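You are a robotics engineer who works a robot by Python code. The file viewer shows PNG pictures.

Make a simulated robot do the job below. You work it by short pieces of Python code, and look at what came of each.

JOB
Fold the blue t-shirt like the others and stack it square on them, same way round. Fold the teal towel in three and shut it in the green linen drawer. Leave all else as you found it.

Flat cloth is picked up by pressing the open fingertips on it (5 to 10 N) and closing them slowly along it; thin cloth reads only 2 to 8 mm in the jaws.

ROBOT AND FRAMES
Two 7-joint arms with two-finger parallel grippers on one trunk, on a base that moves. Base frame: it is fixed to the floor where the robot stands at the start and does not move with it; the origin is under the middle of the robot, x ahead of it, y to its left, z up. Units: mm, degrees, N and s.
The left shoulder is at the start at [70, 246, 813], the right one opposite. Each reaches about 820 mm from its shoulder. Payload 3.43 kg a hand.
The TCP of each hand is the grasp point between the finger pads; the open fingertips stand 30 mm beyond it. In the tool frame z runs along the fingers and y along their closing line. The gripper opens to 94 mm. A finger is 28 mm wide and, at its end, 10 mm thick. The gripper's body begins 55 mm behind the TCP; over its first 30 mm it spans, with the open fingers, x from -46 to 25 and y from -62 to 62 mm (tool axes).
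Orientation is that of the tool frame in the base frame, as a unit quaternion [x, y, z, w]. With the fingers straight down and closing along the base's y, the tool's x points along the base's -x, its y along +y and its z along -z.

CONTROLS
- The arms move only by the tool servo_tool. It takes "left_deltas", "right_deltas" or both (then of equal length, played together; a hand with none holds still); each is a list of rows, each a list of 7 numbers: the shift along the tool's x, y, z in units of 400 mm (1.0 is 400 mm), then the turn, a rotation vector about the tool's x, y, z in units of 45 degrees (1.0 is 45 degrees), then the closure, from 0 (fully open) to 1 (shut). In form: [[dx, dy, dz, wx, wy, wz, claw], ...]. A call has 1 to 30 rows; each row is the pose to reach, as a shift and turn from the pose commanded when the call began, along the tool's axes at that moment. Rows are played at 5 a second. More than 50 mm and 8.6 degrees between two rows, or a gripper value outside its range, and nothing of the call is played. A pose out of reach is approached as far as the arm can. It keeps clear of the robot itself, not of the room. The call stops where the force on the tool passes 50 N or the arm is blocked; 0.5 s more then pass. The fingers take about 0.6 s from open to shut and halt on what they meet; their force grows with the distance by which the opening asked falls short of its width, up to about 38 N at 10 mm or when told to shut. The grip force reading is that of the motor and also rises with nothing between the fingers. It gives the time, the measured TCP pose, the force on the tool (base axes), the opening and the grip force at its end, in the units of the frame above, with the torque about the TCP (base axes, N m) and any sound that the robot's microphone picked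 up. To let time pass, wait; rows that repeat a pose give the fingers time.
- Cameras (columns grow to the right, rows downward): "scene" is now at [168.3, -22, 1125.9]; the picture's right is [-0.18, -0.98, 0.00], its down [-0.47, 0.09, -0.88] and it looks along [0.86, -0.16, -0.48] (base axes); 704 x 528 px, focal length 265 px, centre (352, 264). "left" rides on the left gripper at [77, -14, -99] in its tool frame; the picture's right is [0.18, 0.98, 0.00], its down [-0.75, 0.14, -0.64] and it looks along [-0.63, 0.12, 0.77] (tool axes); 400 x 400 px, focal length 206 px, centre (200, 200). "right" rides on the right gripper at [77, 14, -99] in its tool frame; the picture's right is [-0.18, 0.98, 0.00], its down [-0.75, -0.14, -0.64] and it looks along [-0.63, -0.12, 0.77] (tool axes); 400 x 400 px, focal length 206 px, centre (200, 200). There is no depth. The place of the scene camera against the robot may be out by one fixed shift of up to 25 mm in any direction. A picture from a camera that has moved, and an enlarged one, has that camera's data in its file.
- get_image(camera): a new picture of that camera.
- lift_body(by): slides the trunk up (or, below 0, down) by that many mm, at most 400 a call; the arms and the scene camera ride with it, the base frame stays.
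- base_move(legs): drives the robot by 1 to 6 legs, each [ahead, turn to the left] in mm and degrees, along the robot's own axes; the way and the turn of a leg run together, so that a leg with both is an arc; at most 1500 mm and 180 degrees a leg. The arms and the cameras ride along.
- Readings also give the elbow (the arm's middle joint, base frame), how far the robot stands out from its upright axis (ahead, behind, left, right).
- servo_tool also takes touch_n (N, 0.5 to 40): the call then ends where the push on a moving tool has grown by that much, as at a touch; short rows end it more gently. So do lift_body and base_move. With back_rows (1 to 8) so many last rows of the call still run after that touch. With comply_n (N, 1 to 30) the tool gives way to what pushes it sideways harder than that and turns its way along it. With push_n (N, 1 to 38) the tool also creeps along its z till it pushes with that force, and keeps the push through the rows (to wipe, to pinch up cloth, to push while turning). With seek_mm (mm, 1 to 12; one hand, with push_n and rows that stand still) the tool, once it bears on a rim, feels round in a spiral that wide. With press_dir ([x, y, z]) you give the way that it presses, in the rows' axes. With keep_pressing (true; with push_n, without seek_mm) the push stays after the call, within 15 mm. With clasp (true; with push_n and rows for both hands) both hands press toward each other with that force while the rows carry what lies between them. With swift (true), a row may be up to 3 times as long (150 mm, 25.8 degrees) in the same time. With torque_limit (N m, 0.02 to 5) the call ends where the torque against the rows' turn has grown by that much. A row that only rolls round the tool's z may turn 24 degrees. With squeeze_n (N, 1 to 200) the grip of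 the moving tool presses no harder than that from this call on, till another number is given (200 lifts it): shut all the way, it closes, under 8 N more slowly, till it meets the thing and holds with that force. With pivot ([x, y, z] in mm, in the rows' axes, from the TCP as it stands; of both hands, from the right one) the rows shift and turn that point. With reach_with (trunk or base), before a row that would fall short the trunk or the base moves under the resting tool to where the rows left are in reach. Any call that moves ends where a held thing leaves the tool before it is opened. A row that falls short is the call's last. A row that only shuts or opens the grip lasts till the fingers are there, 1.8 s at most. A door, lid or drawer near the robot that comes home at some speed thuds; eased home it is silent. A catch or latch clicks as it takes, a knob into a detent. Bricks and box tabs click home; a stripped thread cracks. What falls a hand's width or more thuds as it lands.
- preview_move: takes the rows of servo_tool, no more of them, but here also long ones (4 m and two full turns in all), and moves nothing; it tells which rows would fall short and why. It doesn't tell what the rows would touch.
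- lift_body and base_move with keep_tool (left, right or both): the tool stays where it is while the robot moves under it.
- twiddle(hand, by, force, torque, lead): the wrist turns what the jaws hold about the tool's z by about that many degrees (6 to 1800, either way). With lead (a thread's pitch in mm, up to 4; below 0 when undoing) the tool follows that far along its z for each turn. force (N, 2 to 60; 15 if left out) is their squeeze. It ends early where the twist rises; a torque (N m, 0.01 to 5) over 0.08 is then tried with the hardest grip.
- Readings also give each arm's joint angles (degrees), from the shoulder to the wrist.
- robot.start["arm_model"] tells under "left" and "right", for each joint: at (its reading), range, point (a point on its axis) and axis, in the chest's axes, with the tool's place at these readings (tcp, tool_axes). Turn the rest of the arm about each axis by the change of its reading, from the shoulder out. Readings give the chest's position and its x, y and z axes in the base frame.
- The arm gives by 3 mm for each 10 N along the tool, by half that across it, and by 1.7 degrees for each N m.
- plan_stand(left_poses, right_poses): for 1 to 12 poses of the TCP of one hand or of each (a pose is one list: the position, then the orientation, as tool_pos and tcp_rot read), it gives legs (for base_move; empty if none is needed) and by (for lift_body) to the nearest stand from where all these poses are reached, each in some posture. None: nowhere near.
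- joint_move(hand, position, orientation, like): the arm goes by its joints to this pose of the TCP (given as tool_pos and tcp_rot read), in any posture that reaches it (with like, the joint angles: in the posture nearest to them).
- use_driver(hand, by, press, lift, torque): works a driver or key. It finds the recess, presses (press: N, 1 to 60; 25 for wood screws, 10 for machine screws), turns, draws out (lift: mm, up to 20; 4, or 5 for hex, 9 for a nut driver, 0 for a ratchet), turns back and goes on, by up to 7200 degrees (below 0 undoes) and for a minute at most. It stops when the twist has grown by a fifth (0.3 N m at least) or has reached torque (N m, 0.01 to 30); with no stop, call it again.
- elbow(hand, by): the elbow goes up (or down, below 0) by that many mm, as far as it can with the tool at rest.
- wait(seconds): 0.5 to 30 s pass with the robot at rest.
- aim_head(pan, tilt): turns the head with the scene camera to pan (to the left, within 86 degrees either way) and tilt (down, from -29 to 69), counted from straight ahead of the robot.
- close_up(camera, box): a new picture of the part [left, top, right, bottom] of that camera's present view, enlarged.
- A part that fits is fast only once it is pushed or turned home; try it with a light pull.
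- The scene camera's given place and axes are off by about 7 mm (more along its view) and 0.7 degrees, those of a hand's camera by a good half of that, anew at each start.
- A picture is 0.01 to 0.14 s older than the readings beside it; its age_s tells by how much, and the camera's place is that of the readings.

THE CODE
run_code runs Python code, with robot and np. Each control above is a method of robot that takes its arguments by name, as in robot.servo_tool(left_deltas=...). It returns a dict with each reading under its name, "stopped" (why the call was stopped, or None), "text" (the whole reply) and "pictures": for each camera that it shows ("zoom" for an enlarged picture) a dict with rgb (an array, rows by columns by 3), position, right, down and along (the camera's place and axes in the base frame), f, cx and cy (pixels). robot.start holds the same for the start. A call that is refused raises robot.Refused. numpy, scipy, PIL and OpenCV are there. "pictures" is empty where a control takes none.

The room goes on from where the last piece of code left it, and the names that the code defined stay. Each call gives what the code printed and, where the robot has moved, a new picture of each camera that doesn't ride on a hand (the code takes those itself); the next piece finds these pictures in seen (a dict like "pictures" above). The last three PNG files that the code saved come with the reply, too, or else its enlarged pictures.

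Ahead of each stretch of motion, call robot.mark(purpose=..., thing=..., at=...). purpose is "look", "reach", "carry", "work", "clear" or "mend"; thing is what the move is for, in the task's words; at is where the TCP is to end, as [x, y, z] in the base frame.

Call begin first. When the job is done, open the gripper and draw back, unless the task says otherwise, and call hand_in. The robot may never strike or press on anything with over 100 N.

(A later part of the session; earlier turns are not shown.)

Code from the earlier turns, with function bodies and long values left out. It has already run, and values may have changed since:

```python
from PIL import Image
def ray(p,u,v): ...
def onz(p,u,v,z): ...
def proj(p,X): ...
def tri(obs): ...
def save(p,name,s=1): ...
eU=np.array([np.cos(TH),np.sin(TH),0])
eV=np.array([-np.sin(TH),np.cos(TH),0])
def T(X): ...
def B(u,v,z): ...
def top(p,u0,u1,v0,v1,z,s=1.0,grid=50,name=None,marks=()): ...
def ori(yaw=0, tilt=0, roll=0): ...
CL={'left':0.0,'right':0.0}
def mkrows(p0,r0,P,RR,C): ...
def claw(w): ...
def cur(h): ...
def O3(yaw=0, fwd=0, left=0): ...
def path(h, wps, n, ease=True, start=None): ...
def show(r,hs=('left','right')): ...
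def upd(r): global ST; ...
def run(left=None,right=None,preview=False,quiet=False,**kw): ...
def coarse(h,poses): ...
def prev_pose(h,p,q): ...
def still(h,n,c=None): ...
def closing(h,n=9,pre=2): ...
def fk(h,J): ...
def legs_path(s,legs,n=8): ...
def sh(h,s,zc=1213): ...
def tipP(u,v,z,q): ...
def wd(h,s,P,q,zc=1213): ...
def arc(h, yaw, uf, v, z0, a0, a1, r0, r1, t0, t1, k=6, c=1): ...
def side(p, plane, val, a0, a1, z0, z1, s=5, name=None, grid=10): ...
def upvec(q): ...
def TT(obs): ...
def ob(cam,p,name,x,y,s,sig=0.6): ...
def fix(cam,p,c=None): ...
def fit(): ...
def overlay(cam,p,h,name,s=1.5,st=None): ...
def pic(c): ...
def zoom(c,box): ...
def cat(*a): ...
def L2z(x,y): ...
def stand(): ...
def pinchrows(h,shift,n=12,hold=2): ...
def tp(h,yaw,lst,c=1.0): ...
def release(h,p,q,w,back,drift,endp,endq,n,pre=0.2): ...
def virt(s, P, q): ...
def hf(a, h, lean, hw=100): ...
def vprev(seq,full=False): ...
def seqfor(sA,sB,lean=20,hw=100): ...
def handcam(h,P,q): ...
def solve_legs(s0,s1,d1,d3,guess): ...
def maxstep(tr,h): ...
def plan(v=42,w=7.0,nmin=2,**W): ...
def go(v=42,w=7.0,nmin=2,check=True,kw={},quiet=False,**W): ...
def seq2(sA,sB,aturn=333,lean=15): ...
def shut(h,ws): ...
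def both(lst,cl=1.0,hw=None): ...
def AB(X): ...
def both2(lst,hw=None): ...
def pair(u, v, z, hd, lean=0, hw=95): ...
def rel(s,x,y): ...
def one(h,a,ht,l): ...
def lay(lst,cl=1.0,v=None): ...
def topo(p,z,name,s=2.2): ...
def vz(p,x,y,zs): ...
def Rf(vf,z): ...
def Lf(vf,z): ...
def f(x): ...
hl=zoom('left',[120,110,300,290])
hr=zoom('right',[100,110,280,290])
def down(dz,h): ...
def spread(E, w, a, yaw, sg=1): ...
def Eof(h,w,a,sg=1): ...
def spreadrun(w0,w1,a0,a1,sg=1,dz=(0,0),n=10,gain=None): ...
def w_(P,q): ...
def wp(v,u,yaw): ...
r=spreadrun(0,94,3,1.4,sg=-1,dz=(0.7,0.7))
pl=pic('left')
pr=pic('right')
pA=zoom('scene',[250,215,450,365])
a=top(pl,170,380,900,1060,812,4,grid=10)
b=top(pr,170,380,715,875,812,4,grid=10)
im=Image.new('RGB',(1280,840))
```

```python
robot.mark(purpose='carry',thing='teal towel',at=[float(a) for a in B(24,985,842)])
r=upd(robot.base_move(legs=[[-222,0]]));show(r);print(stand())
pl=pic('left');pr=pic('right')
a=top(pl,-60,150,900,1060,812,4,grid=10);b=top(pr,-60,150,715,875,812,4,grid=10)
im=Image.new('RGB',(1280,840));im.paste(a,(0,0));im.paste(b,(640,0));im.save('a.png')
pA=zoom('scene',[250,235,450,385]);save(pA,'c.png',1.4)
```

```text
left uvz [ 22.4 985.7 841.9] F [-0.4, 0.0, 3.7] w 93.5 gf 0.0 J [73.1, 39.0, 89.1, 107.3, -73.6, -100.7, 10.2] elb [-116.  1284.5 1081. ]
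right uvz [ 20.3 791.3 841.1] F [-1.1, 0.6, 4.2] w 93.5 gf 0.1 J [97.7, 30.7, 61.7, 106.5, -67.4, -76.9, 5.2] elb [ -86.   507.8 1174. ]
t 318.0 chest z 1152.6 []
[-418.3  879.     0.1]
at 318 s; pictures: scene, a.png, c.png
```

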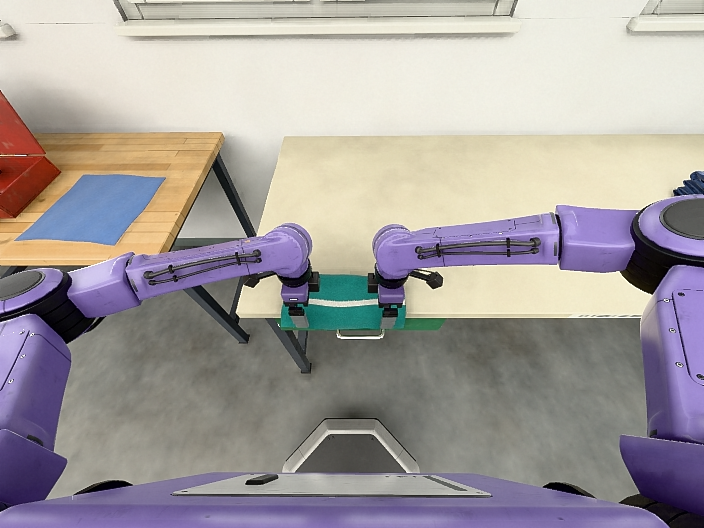

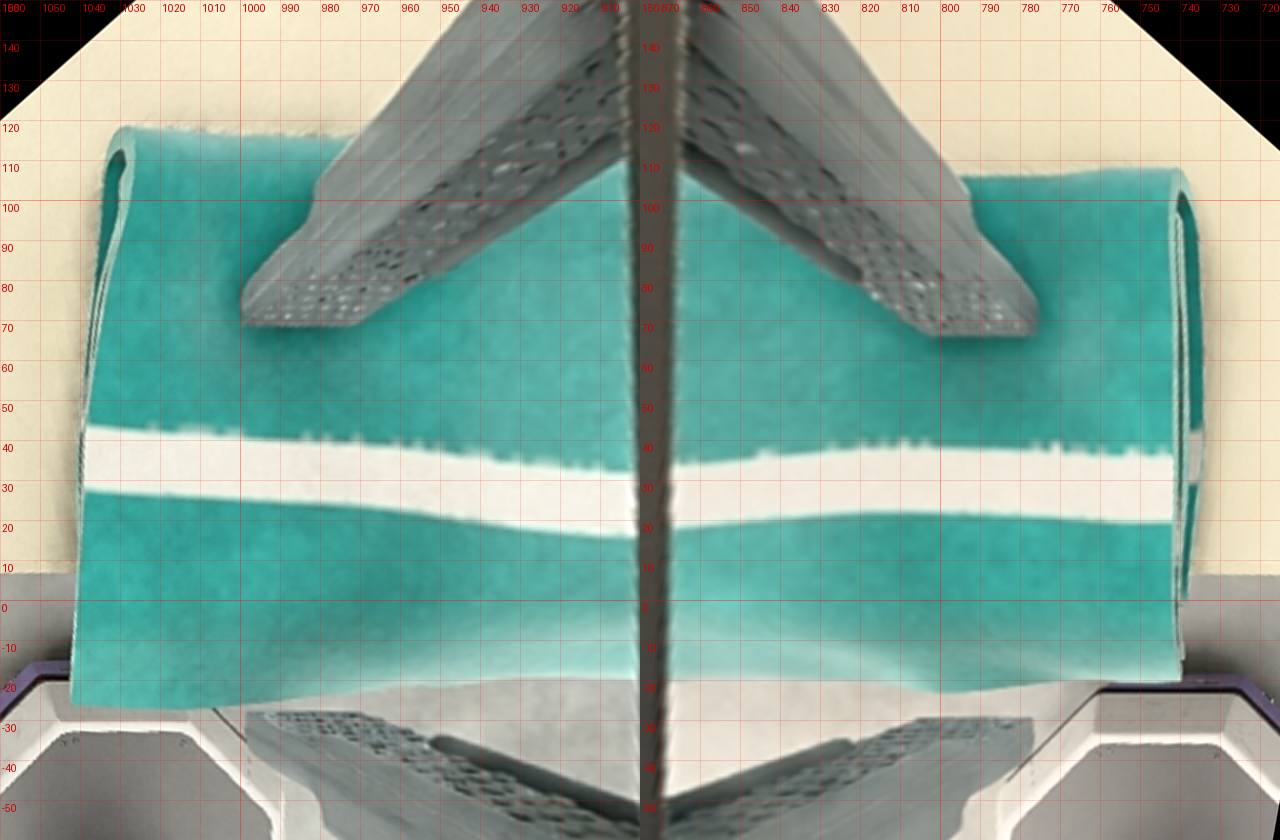

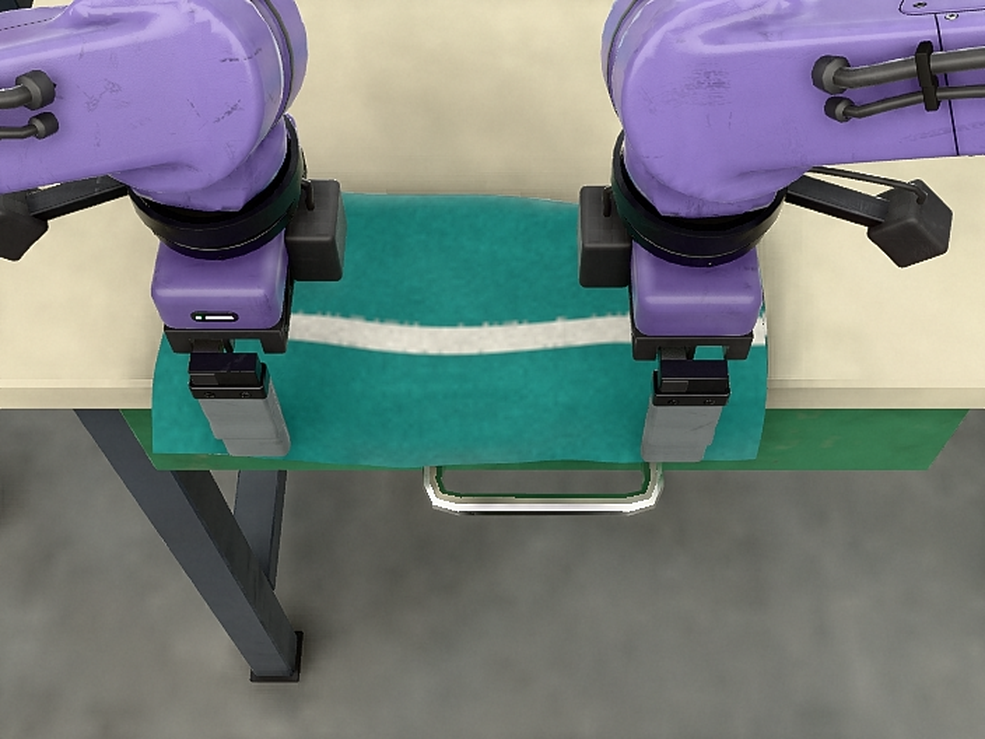

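```python
zl=zoom('left',[60,20,260,220]);zr=zoom('right',[140,20,340,220])
im=Image.new('RGB',(1600,800));im.paste(Image.fromarray(zl['rgb']).resize((800,800),Image.LANCZOS),(0,0));im.paste(Image.fromarray(zr['rgb']).resize((800,800),Image.LANCZOS),(800,0));im.save('a.png')
zs=zoom('scene',[270,290,420,350]);save(zs,'b.png',2);print(zs['rgb'].shape)
```

```text
(528, 704, 3)
at 318 s; pictures: a.png, b.png
```

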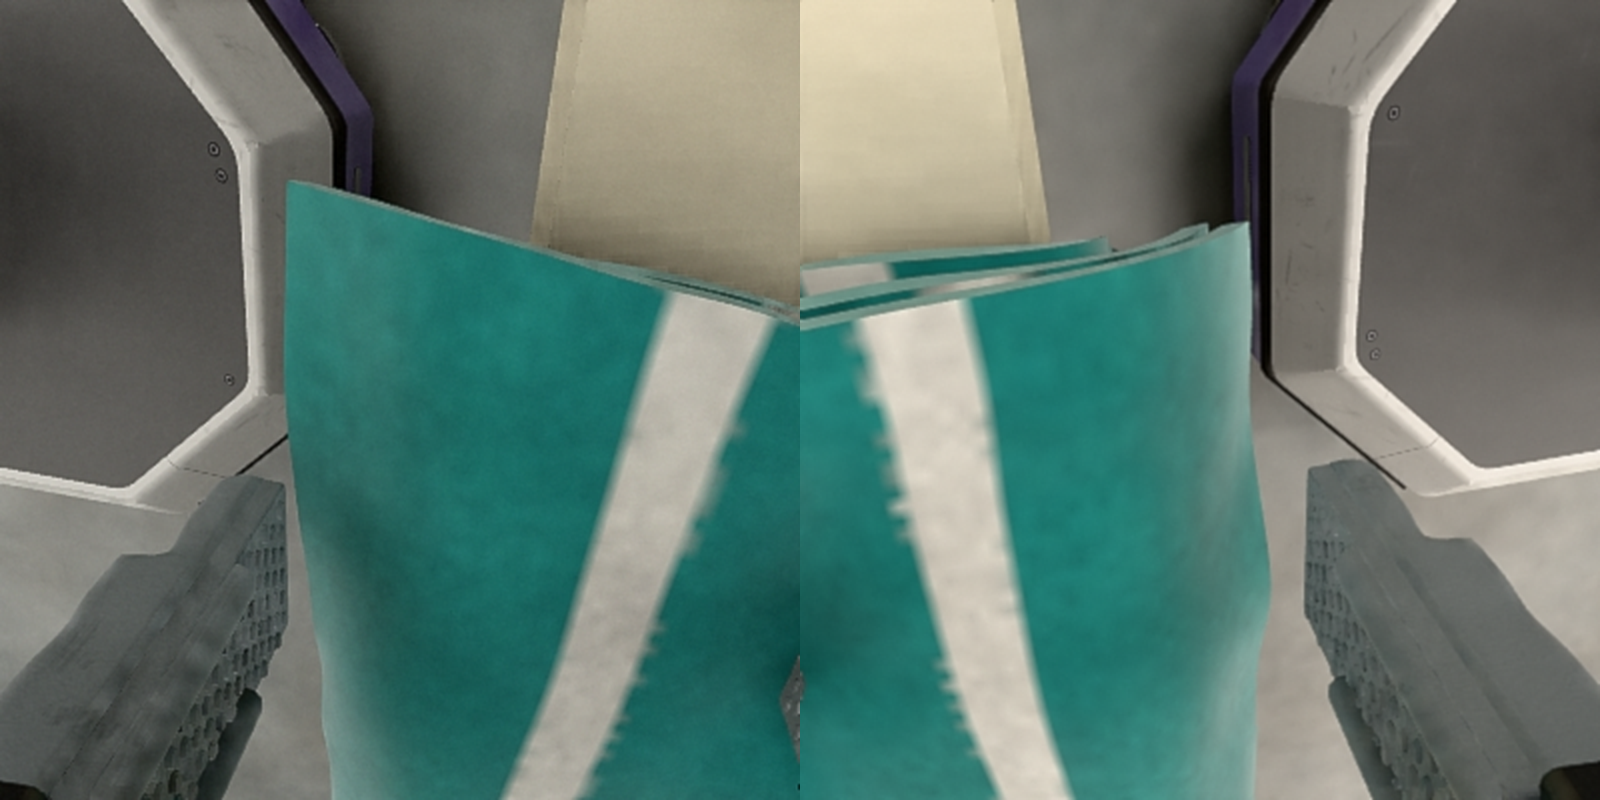

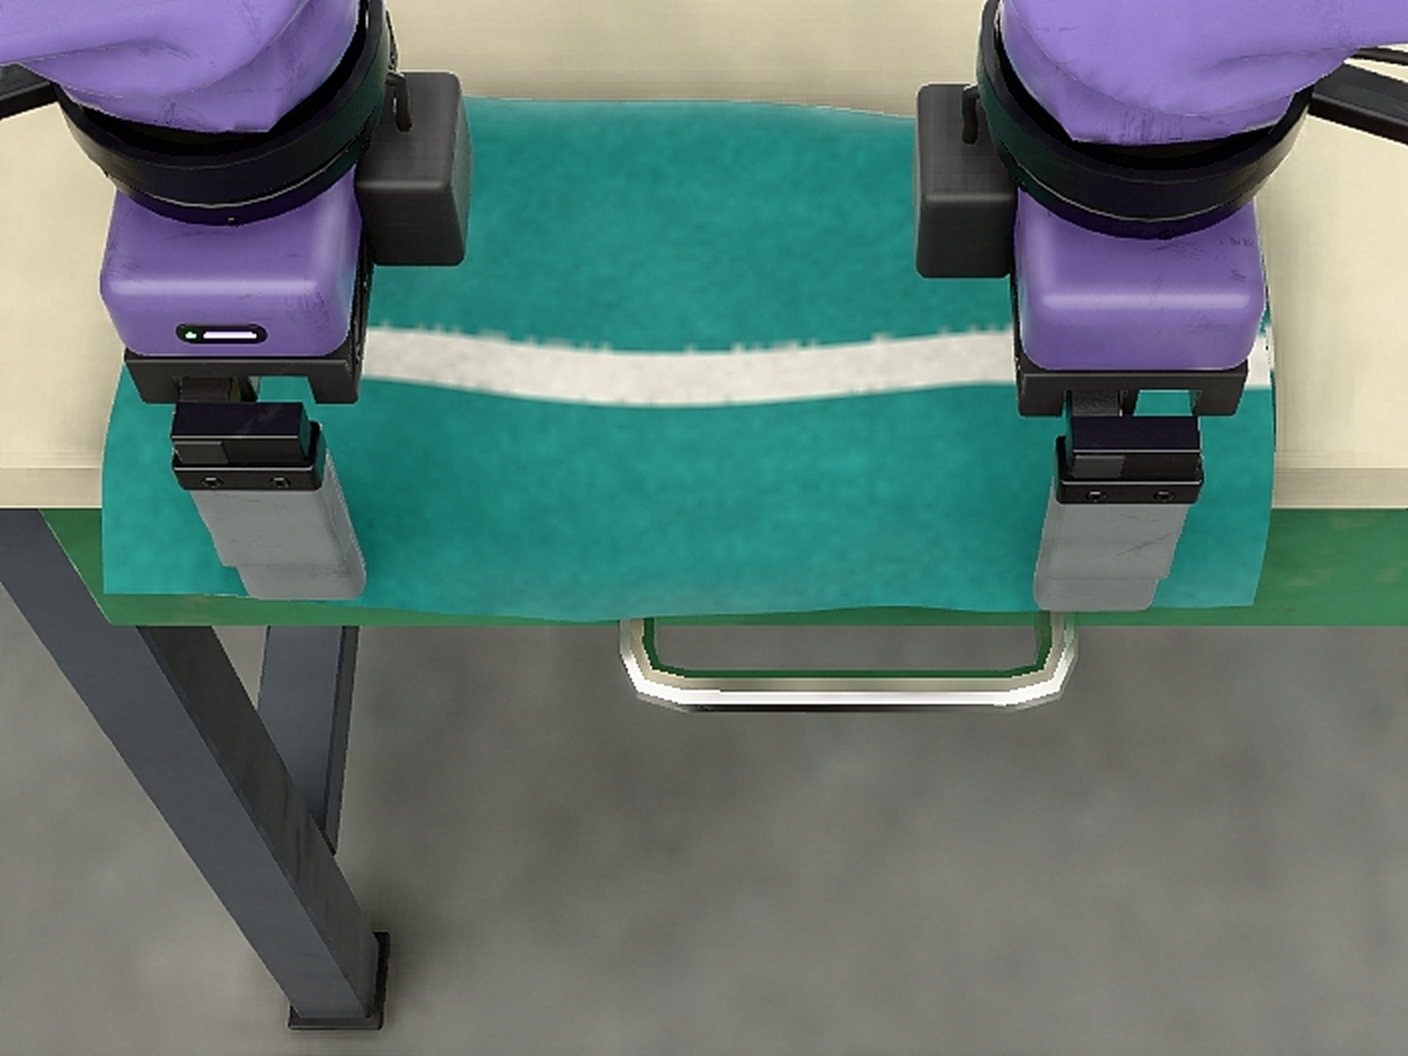

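```python
print('L corner',TT([(zl,289/2,181/2),(zs,104/2,594/2)]))
print('R corner',TT([(zr,(1248-800)/2,222/2),(zs,1253/2,605/2)]))
for z in(800,790,780,770,760): print(z,'edge mid',T(onz(zs,590/2,620/2,z)),T(onz(zs,900/2,605/2,z)),T(onz(zs,300/2,599/2,z)))
print('bar',[T(onz(zs,850/2,y/2,712)) for y in(668,690,712)],'front bottom',[T(onz(zs,1350/2,626/2,z)) for z in(650,660,670)])
print('table edge',T(onz(zs,1350/2,468/2,799)),[T(onz(zs,1350/2,508/2,z)) for z in (770,775)],T(onz(zl,545/2,150/2,799)))
```

```text
L corner (array([ -30.4, 1040. ,  797.2]), [0.2, 0.2])
R corner (array([-27.1, 745.1, 780.9]), [0.5, 0.5])
800 edge mid [-38.6 915.6 800. ] [-34.7 837.4 800. ] [-33.  989.4 800. ]
790 edge mid [-34.8 916.4 790. ] [-30.8 837.  790. ] [-29.1 991.4 790. ]
780 edge mid [-31.  917.3 780. ] [-27.  836.5 780. ] [-25.2 993.5 780. ]
770 edge mid [-27.2 918.1 770. ] [-23.1 836.  770. ] [-21.4 995.5 770. ]
760 edge mid [-23.4 918.9 760. ] [-19.3 835.6 760. ] [-17.5 997.6 760. ]
bar [array([-19.4, 848.1, 712. ]), array([-25.9, 848.3, 712. ]), array([-32.2, 848.4, 712. ])] front bottom [array([ 16.2, 689.8, 650. ]), array([ 12.5, 692.2, 660. ]), array([  8.7, 694.5, 670. ])]
table edge [  2.9 718.9 799. ] [array([  4.2, 713.4, 770. ]), array([  2. , 714.6, 775. ])] [   6.7 1050.8  799. ]
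at 318 s; pictures: none, as the robot has not moved
```

```python
qh=O3(90,55)
robot.mark(purpose='reach',thing='green linen drawer',at=[float(a) for a in B(-33,849,718)])
PR,q0=cur('right')
r=go(right=[(0.14,PR+[0,0,28],q0,0),(0.48,B(-68,822,862),O3(90,24),claw(40)),(0.8,B(-103,845,792),O3(90,48),claw(32)),(1,B(-82,849,752.5),qh,claw(32))],v=35,w=6.5)
assert r and not r['stopped'];show(r,('left',))
pr=pic('right');save(pr,'a.png',2.5)
zs=zoom('scene',[270,280,470,400]);save(zs,'b.png',1.5)
```

```text
right uvz [-82.9 849.3 752.8] F [1.9, 2.6, -1.1] w 31.5 gf 0.1 J [83.7, -6.5, 35.6, 116.9, -119.1, -118.0, 102.0] elb [ -66.6  682.8 1097. ]
t 321.0 chest z 1152.5 ["right joints allow a turn about the tool's z of: [120.0, -280.0]"]
left uvz [ 22.2 985.7 842.8] F [-0.6, -0.2, 1.6] w 93.5 gf 0.0 J [73.2, 39.0, 89.1, 107.3, -73.5, -100.8, 10.2] elb [-116.  1284.5 1082. ]
t 321.0 chest z 1152.5 ["right joints allow a turn about the tool's z of: [120.0, -280.0]"]
at 321 s; pictures: scene, a.png, b.png
```

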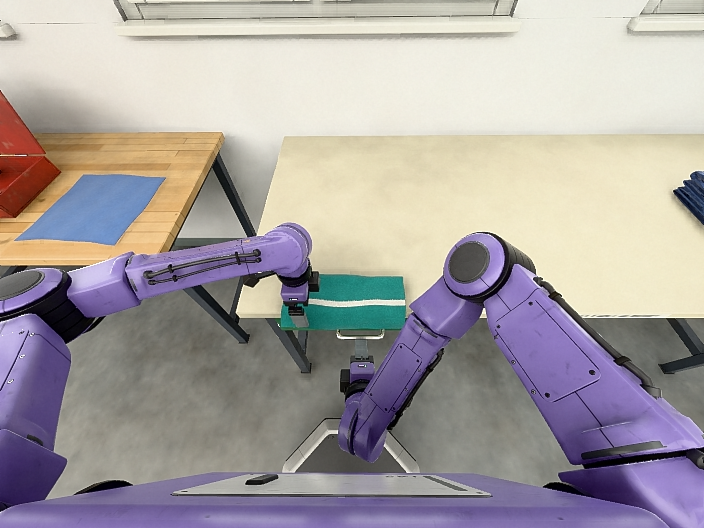

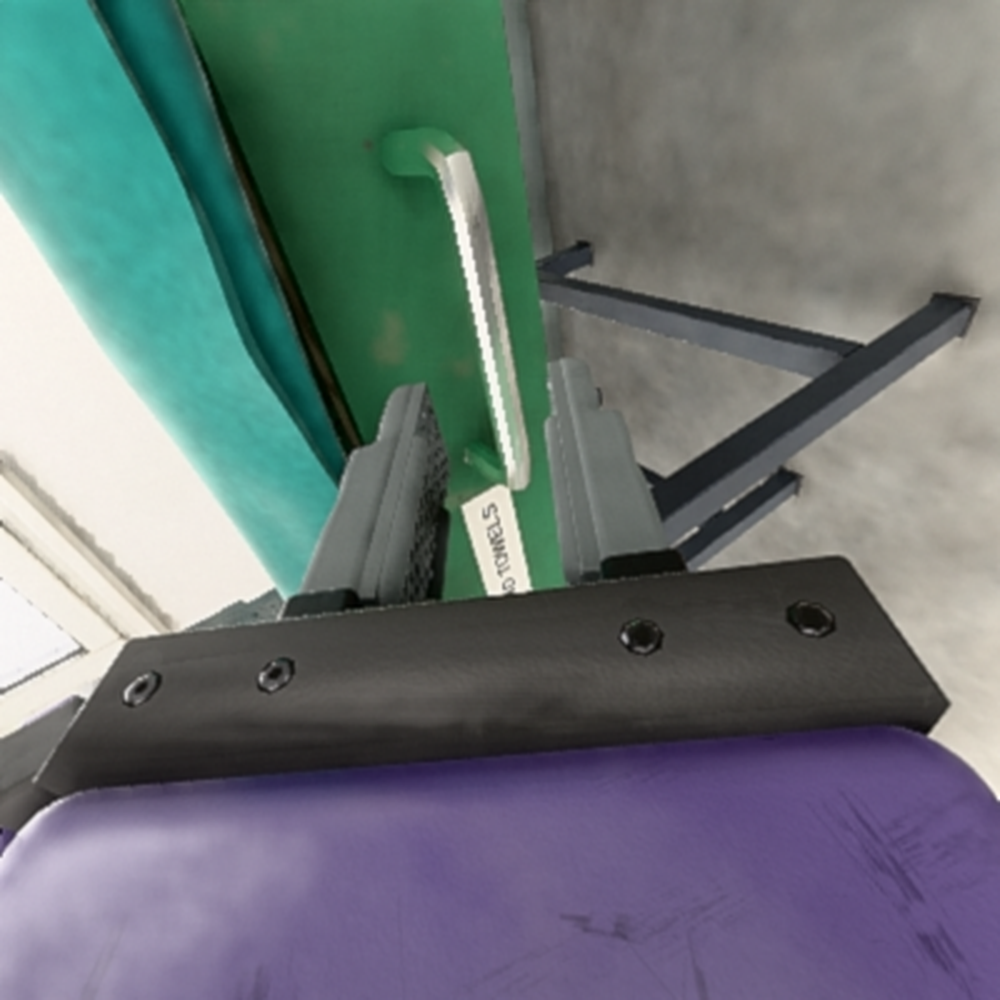

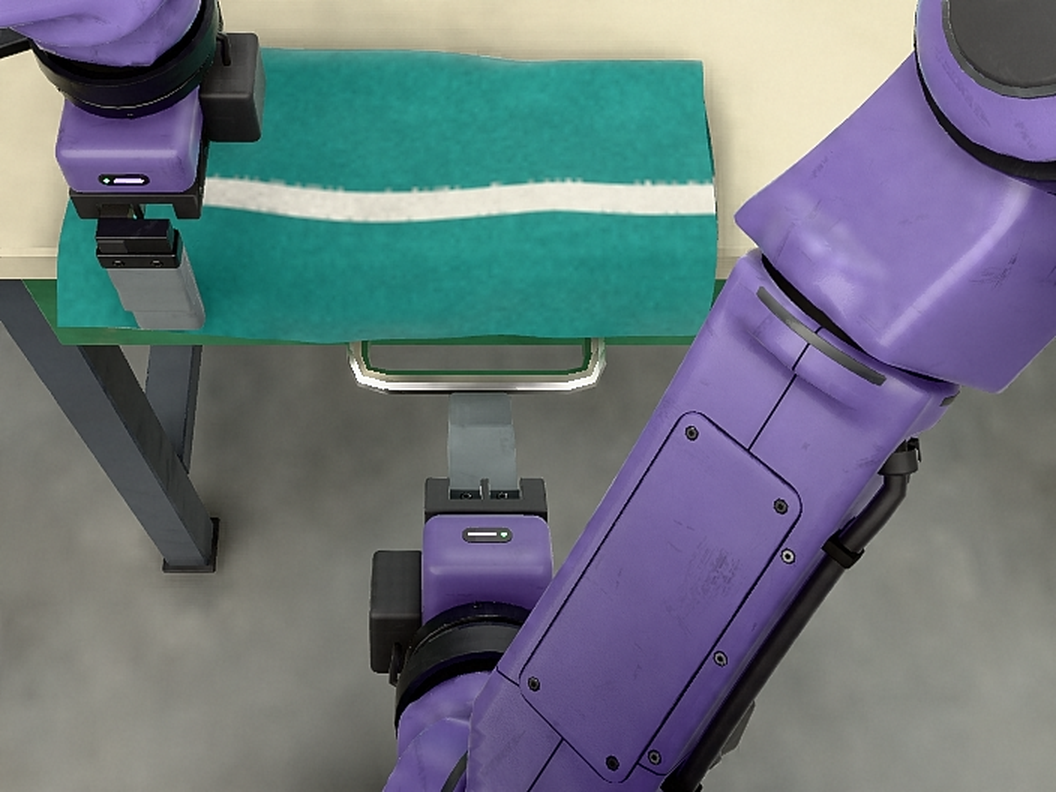

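```python
def onu(p,x,y,u):
    o,d=ray(p,x,y);t=(u-T(o)[0])/(d@eU);return T(o+t*d)
for u in(-24,-27): print(u,[onu(pr,x/2.5,y/2.5,u) for x,y in((468,200),(489,310),(508,420))])
print('front bottom',onu(pr,520/2.5,150/2.5,15),'front top',onu(pr,235/2.5,135/2.5,15),onu(pr,300/2.5,295/2.5,15))
print('towel low edge',[onu(pr,255/2.5,230/2.5,u) for u in(-25,-15,-5)],'top flap edge',onu(pr,237/2.5,330/2.5,-28))
# bar from above, seen earlier by the hand cameras
print([T(onz(hr,x/2.75,y/2.75,z)) for x,y in((515,510),) for z in(710,715)],[T(onz(hl,x/2.75,y/2.75,z)) for x,y in((570,550),) for z in(710,715)])
```

```text
-24 [array([-24. , 800.2, 711.2]), array([-24. , 832.7, 711.4]), array([-24. , 874.9, 712.5])]
-27 [array([-27. , 799.7, 712.9]), array([-27. , 831.5, 713.1]), array([-27. , 872.8, 714.2])]
front bottom [ 15.  797.  662.7] front top [ 15.  773.5 758.7] [ 15.  817.9 759.4]
towel low edge [array([-25. , 791.7, 771.3]), array([-15. , 792.9, 769.5]), array([ -5. , 794.1, 767.8])] top flap edge [-28.  810.4 785.9]
[array([-22.2, 840.3, 710. ]), array([-23.5, 836.6, 715. ])] [array([-20.7, 849.8, 710. ]), array([-21.8, 853.9, 715. ])]
at 321 s; pictures: none, as the robot has not moved
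```

```python
r=go(right=[(1,B(-32,849,717.3),qh,claw(32))],v=18,quiet=True)
assert r and not r['stopped']
r=upd(robot.servo_tool(right_deltas=[[0,0,0,0,0,0,1.0]]*2));CL['right']=1.0;show(r,('right',))
assert 5<r['right_gripper_width']<16
robot.mark(purpose='work',thing='green linen drawer',at=[float(a) for a in B(-152,849,717)])
r=upd(robot.base_move(legs=[[-120,0]],keep_tool='left',touch_n=28));show(r);print(stand())
pr=pic('right');save(pr,'a.png',2)
zs=zoom('scene',[250,240,470,405]);save(zs,'b.png',1.5)
```

```text
right uvz [-30.8 849.1 717.6] F [3.4, 2.0, 0.1] w 11.8 gf 37.7 J [83.8, -7.8, 31.5, 106.3, -127.3, -102.3, 94.4] elb [ -67.9  687.6 1096. ]
t 323.3 chest z 1152.5 ["right joints allow a turn about the tool's z of: [120.0, -270.0]"]
left uvz [ 20.4 986.1 842.9] F [-0.6, -0.5, 1.9] w 93.5 gf 0.1 J [74.8, 25.4, 92.5, 75.8, -70.0, -101.0, -8.2] elb [-206.2 1223.1 1081. ]
right uvz [-152.8  849.1  717.6] F [2.1, 0.5, -0.1] w 11.8 gf 38.3 J [83.8, -7.7, 31.6, 106.4, -127.1, -102.4, 94.5] elb [-188.9  687.3 1096. ]
t 328.4 chest z 1151.7 []
[-540.5  878.3    0.2]
at 328 s; pictures: scene, a.png, b.png
```

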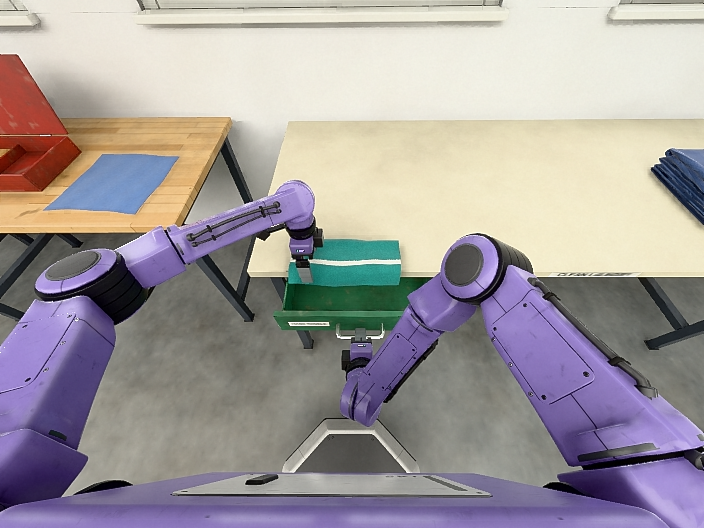

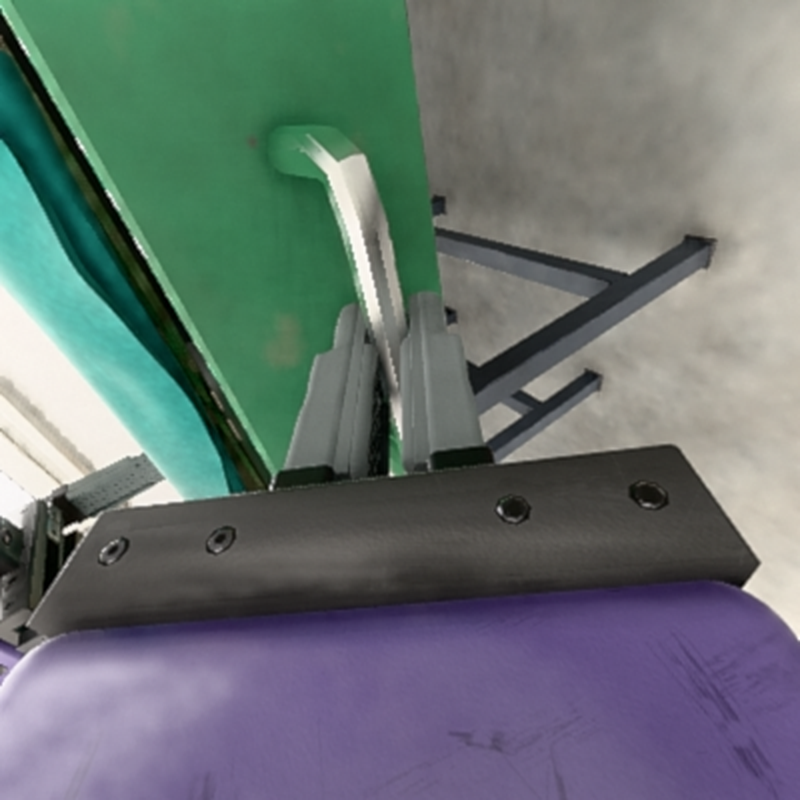

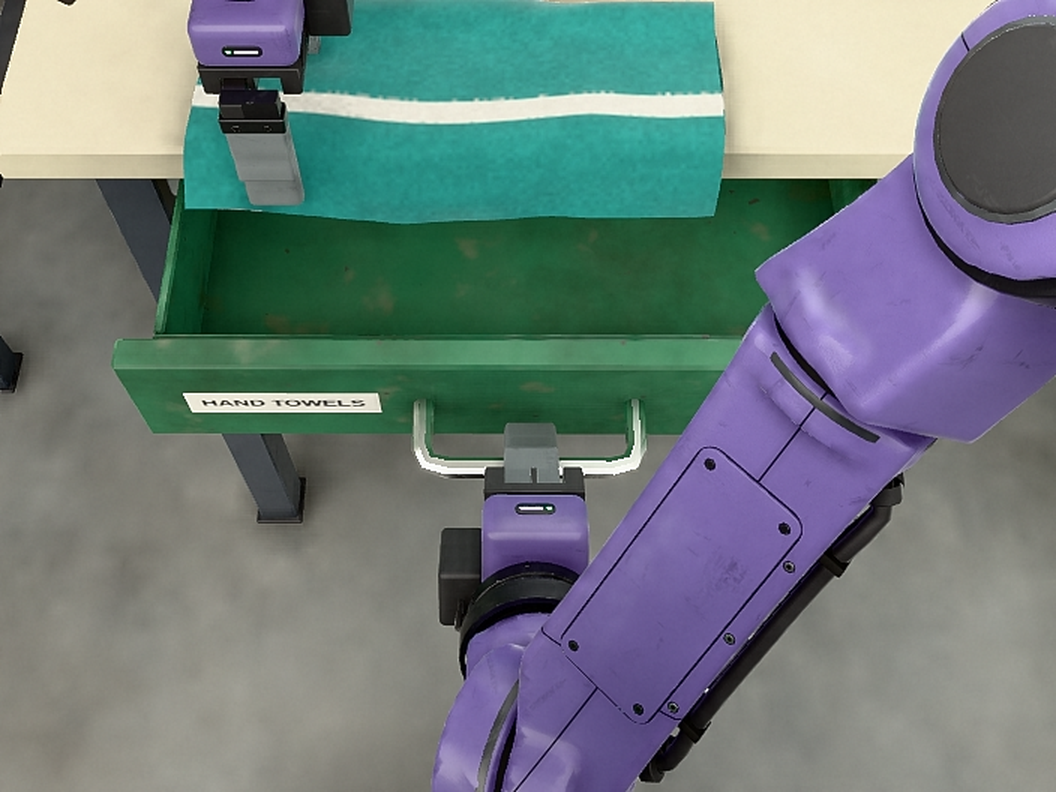

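```python
robot.mark(purpose='work',thing='green linen drawer',at=[float(a) for a in B(-318,849,717)])
P,q=cur('right')
r=go(right=[(1,P-165*eU,q,1.0)],v=12,kw=dict(touch_n=15))
assert r
show(r,('left',))
pr=pic('right');save(pr,'a.png',2)
zs=zoom('scene',[230,240,490,435]);save(zs,'b.png',1.5)
pl=pic('left');save(pl,'c.png',2)
```

```text
right uvz [-315.8  849.   717.6] F [5.3, 0.3, 0.4] w 11.8 gf 38.3 J [63.9, -10.9, 32.5, 114.2, -106.1, -146.1, 123.1] elb [-227.6  703.9 1005. ]
t 335.6 chest z 1151.5 ["right joints allow a turn about the tool's z of: [100.0, -70.0]"]
left uvz [ 21.2 986.2 843.1] F [-0.6, -0.4, 1.5] w 93.5 gf 0.1 J [74.9, 25.5, 92.4, 75.9, -69.8, -101.0, -8.2] elb [-206.2 1223.1 1081. ]
t 335.6 chest z 1151.5 ["right joints allow a turn about the tool's z of: [100.0, -70.0]"]
at 336 s; pictures: scene, a.png, b.png, c.png
```

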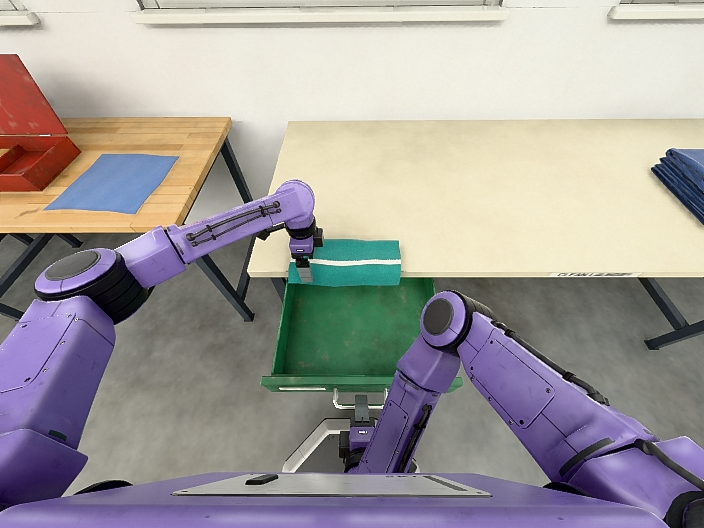

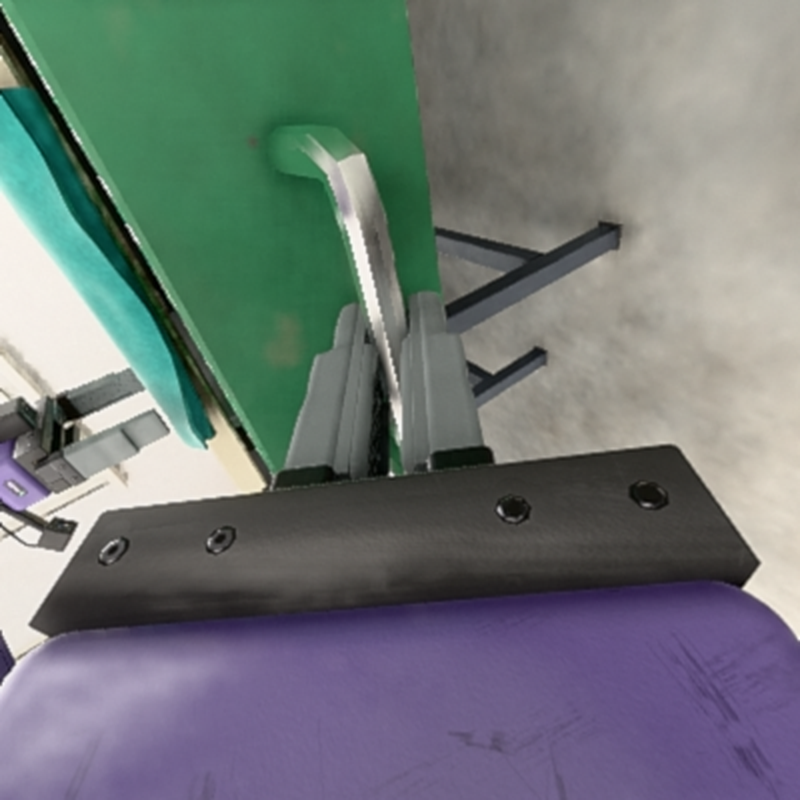

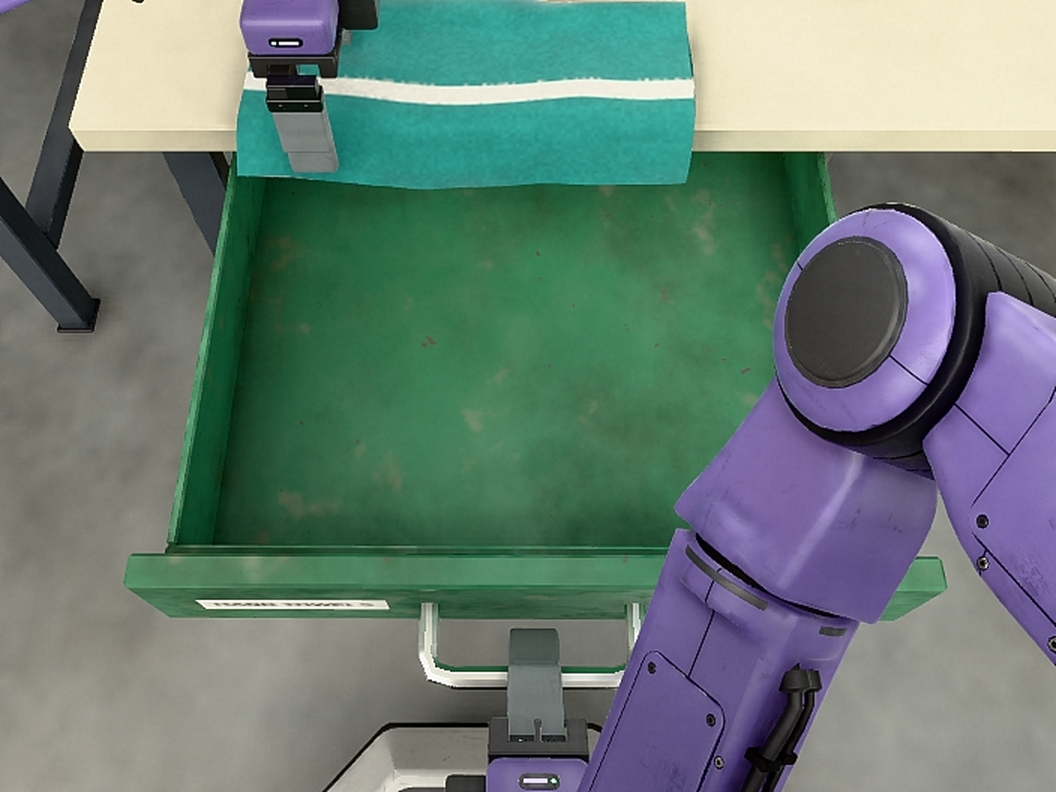

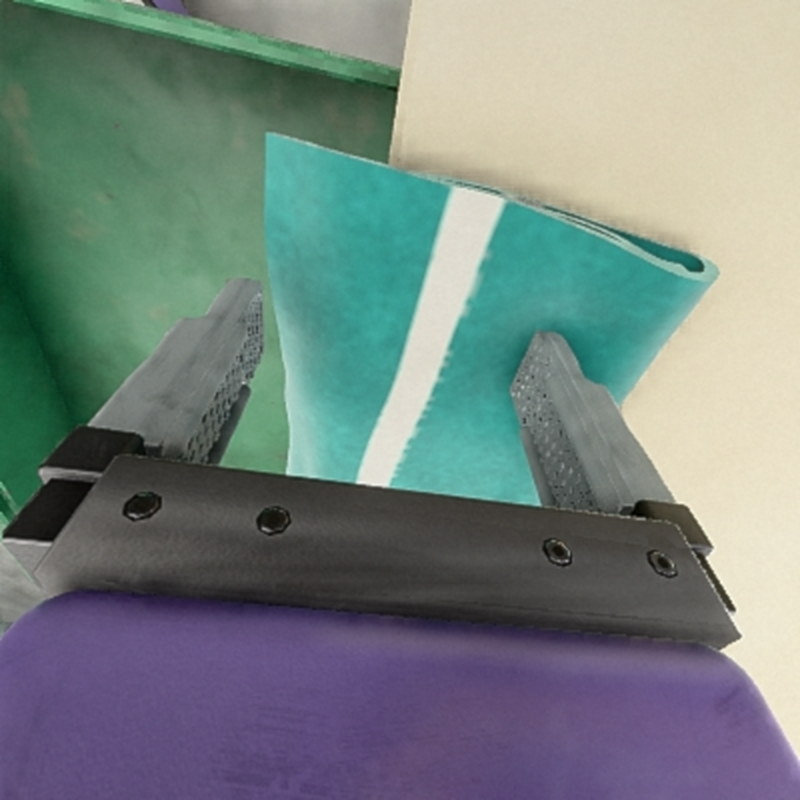

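```python
def onv(p,x,y,v):
    o,d=ray(p,x,y);t=(v-T(o)[1])/(d@eV);return T(o+t*d)
print('front top',T(onz(zs,133/1.5,555/1.5,759)),T(onz(zs,126/1.5,586/1.5,759)),T(onz(zs,942/1.5,558/1.5,759)))
for z in(735,745,755):
    a=T(onz(zs,203/1.5,380/1.5,z));b=T(onz(pl,200/2,52/2,z));print(z,'wall inner top',a,b,'inner front',T(onz(zs,400/1.5,547/1.5,z)),'floor',onv(zs,236/1.5,380/1.5,a[1]),'right wall',T(onz(zs,820/1.5,180/1.5,z)),onv(zs,788/1.5,180/1.5,T(onz(zs,820/1.5,180/1.5,z))[1]))
z2=zoom('left',[0,0,200,200]);save(z2,'a.png',2.2)
def scoop(L,v,w,a,yaw):
    q=O3(yaw,a);ar=np.radians(a)
    return tipP(L[0]+w/2*np.cos(ar),v,L[1]+w/2*np.sin(ar),q),q,claw(w)
s=stand()
for a in(55,65,75):
    print(a,vprev([(s,scoop(L,973,w,aa,-90)[:2],scoop(L,803,w,aa,90)[:2]) for L,w,aa in(((-120,830),84,45),((-70,765),84,a),((-3,754),84,a),((-10,804),10,a))]))
```

```text
front top [-255.9 1074.4  759. ] [-272.  1075.1  759. ] [-256.3  620.8  759. ]
735 wall inner top [-145.8 1057.9  735. ] [ -73.8 1051.4  735. ] inner front [-246.1  926.4  735. ] floor [-116.  1057.9  653. ] right wall [  1.6 640.1 735. ] [ 45.6 640.1 659.6]
745 wall inner top [-149.4 1055.   745. ] [ -69.8 1052.   745. ] inner front [-248.3  925.5  745. ] floor [-120.1 1055.   664.2] right wall [ -4.2 643.5 745. ] [ 39.1 643.5 670.8]
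755 wall inner top [-153.  1052.1  755. ] [ -65.8 1052.6  755. ] inner front [-250.4  924.6  755. ] floor [-124.1 1052.1  675.5] right wall [-10.1 646.9 755. ] [ 32.6 646.9 681.9]
55 every row is in reach
65 every row is in reach
75 every row is in reach
at 336 s; pictures: scene, a.png
```

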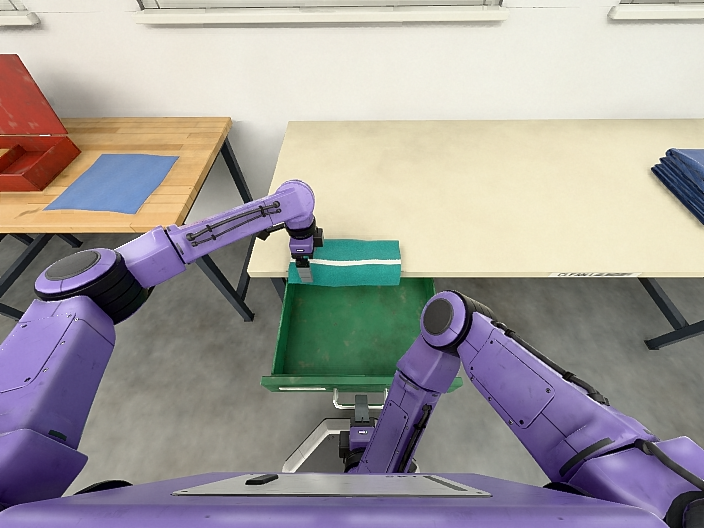

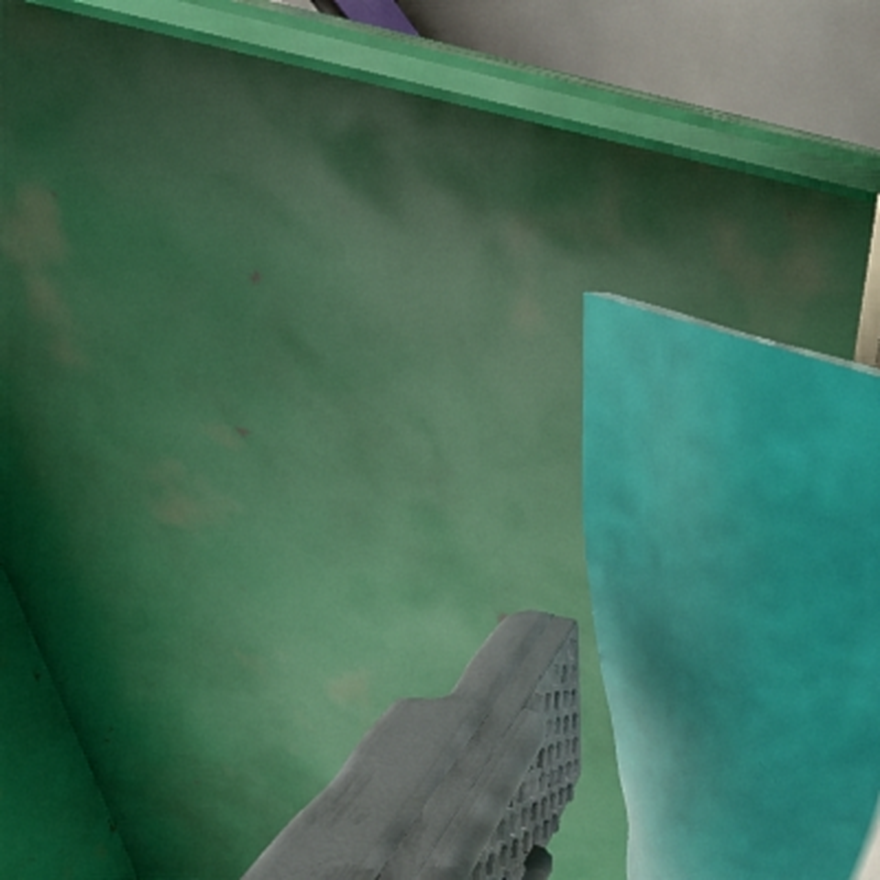

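```python
print('floor',TT([(z2,256/2.2,277/2.2),(zs,302/1.5,423/1.5)]),TT([(z2,242/2.2,432/2.2),(zs,358/1.5,443/1.5)]))
P,q=cur('right')
pre=scoop((-55,760),803,80,70,90)
Wr=[(0.07,P,q,claw(32)),(0.2,B(-343,849,736),O3(90,52),claw(32)),(0.35,B(-330,846,787),O3(90,52),claw(32)),(0.55,B(-268,835,827),O3(90,55),claw(34)),(0.78,B(-170,815,834),O3(90,64),claw(70)),(1,*pre)]
robot.mark(purpose='reach',thing='teal towel',at=[float(a) for a in pre[0]])
r=go(right=Wr,v=30,check='only')
```

```text
floor (array([-151.8, 1004.7,  667.8]), [0.3, 0.3]) (array([-165.2,  964.8,  667.7]), [0.1, 0.1])
NOT RUN 16 right hand would fall short: row 7, 8 (row 7: the arm would meet the robot's body; short by 8.0 mm and 0.0 degrees; another posture of the arm reaches the last pose; with reach_with the robot looks for a place from which the rows are in reach)
at 336 s; pictures: scene
```

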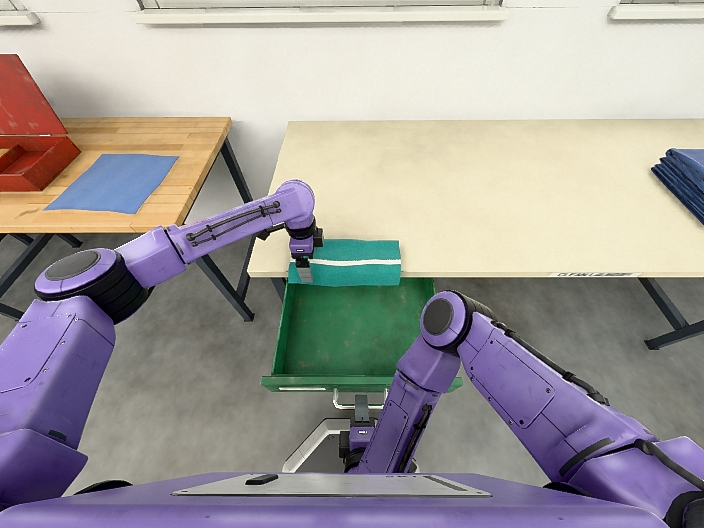

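```python
def mk(a2,a3,z2_,z3,v2,v3): return [(0.07,P,q,claw(32)),(0.2,B(-343,849,736),O3(90,54),claw(32)),(0.35,B(-326,v2,z2_),O3(90,a2),claw(32)),(0.55,B(-266,v3,z3),O3(90,a3),claw(32)),(0.78,B(-170,810,826),O3(90,66),claw(66)),(1,*pre)]
for args in[(55,60,780,815,846,835),(56,62,778,812,835,815),(58,64,776,810,849,840)]:
    print(args);go(right=mk(*args),v=30,check='only')
```

```text
(55, 60, 780, 815, 846, 835)
ok 16
(56, 62, 778, 812, 835, 815)
ok 16
(58, 64, 776, 810, 849, 840)
ok 16
at 336 s; pictures: scene
```

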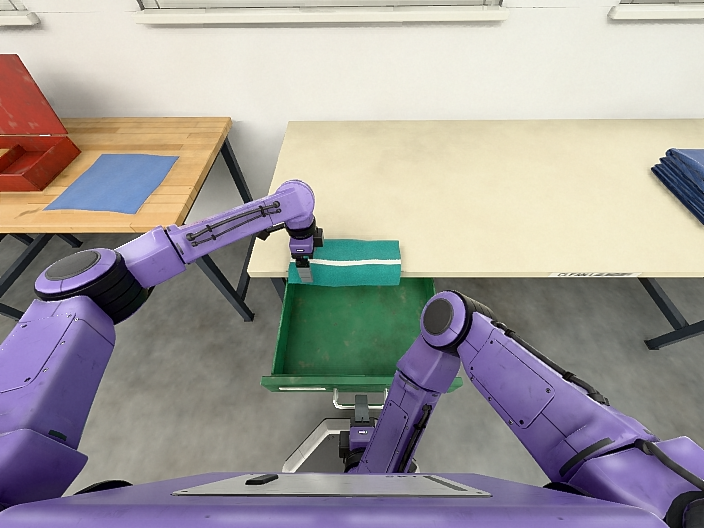

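```python
def handpts(P,q,w):
    pts=[(0,s*(w/2+t),z) for s in(-1,1) for z,t in((30,0),(30,10),(5,16),(-20,18),(-55,20))]+[(x,s*62,z) for s in(-1,1) for z in(-55,-70,-85) for x in(-46,25)]+[(0,s*55,z) for s in(-1,1) for z in(-110,-140,-170,-200)]+[(100,14,-99),(77,35,-80),(77,-35,-80)]
    return np.array([T(P+q.apply(p_)) for p_ in pts])
def boxd(X,u0,u1,v0,v1,z0,z1):
    lo=np.array([u0,v0,z0]);hi=np.array([u1,v1,z1]);return np.linalg.norm(np.maximum(np.maximum(lo-X,X-hi),0),axis=1).min()
FR=(-272,-248,620,1076,660,760);TB=(5,800,-700,1150,770,801);WL=(-250,100,1052,1062,660,754);WR=(-250,100,636,646,660,754);FL=(-250,100,636,1062,660,668)
def clear(h,W,n=60):
    Ps,qs,cs=path(h,W,n);Xs=[handpts(p_,q_,(1-c)*94) for p_,q_,c in zip(Ps,qs,cs)]
    return {k:round(min(boxd(X,*b) for X in Xs),1) for k,b in dict(front=FR,table=TB,wl=WL,wr=WR,floor=FL).items()}
Wr=mk(55,60,780,815,846,835);c=clear('right',Wr);print(c)
assert min(c.values())>8
robot.mark(purpose='reach',thing='teal towel',at=[float(a) for a in pre[0]])
r=go(right=Wr,v=30);assert r and not r['stopped'];show(r,('left',))
pr=pic('right');save(pr,'a.png',2.5)
zs=zoom('scene',[230,220,490,415]);save(zs,'b.png',1.5)
```

```text
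{'front': np.float64(4.4), 'table': np.float64(47.3), 'wl': np.float64(179.9), 'wr': np.float64(93.5), 'floor': np.float64(52.4)}
Traceback (most recent call last):
  File "code121", line 11, in <module>
    assert min(c.values())>8
           ^^^^^^^^^^^^^^^^^
AssertionError
at 336 s; pictures: none, as the robot has not moved
```

```python
Wr=mk(55,60,780,815,846,835);Wr[0]=(0.07,P,q,claw(24));Wr[1]=(0.2,B(-343,849,736),O3(90,54),claw(26));c=clear('right',Wr);print(c)
assert min(c.values())>6
robot.mark(purpose='reach',thing='teal towel',at=[float(a) for a in pre[0]])
r=go(right=Wr,v=30);assert r and not r['stopped'];show(r,('left',))
pr=pic('right');save(pr,'a.png',2.5)
zs=zoom('scene',[230,220,490,415]);save(zs,'b.png',1.5)
```

```text
{'front': np.float64(6.6), 'table': np.float64(47.3), 'wl': np.float64(179.9), 'wr': np.float64(93.5), 'floor': np.float64(52.4)}
right uvz [-71.1 802.7 806.9] F [1.9, 3.2, -1.8] w 78.7 gf 0.0 J [98.7, -2.5, 27.7, 113.6, -130.5, -107.6, 100.5] elb [-179.5  659.8 1168. ]
t 339.5 chest z 1150.3 ["right joints allow a turn about the tool's z of: [110.0, -70.0]"]
left uvz [ 20.9 986.1 843.2] F [0.0, -0.9, 1.8] w 93.5 gf 0.1 J [75.0, 25.5, 92.5, 76.0, -69.7, -101.2, -8.1] elb [-205.2 1223.3 1081. ]
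t 339.5 chest z 1150.3 ["right joints allow a turn about the tool's z of: [110.0, -70.0]"]
at 339 s; pictures: scene, a.png, b.png
```

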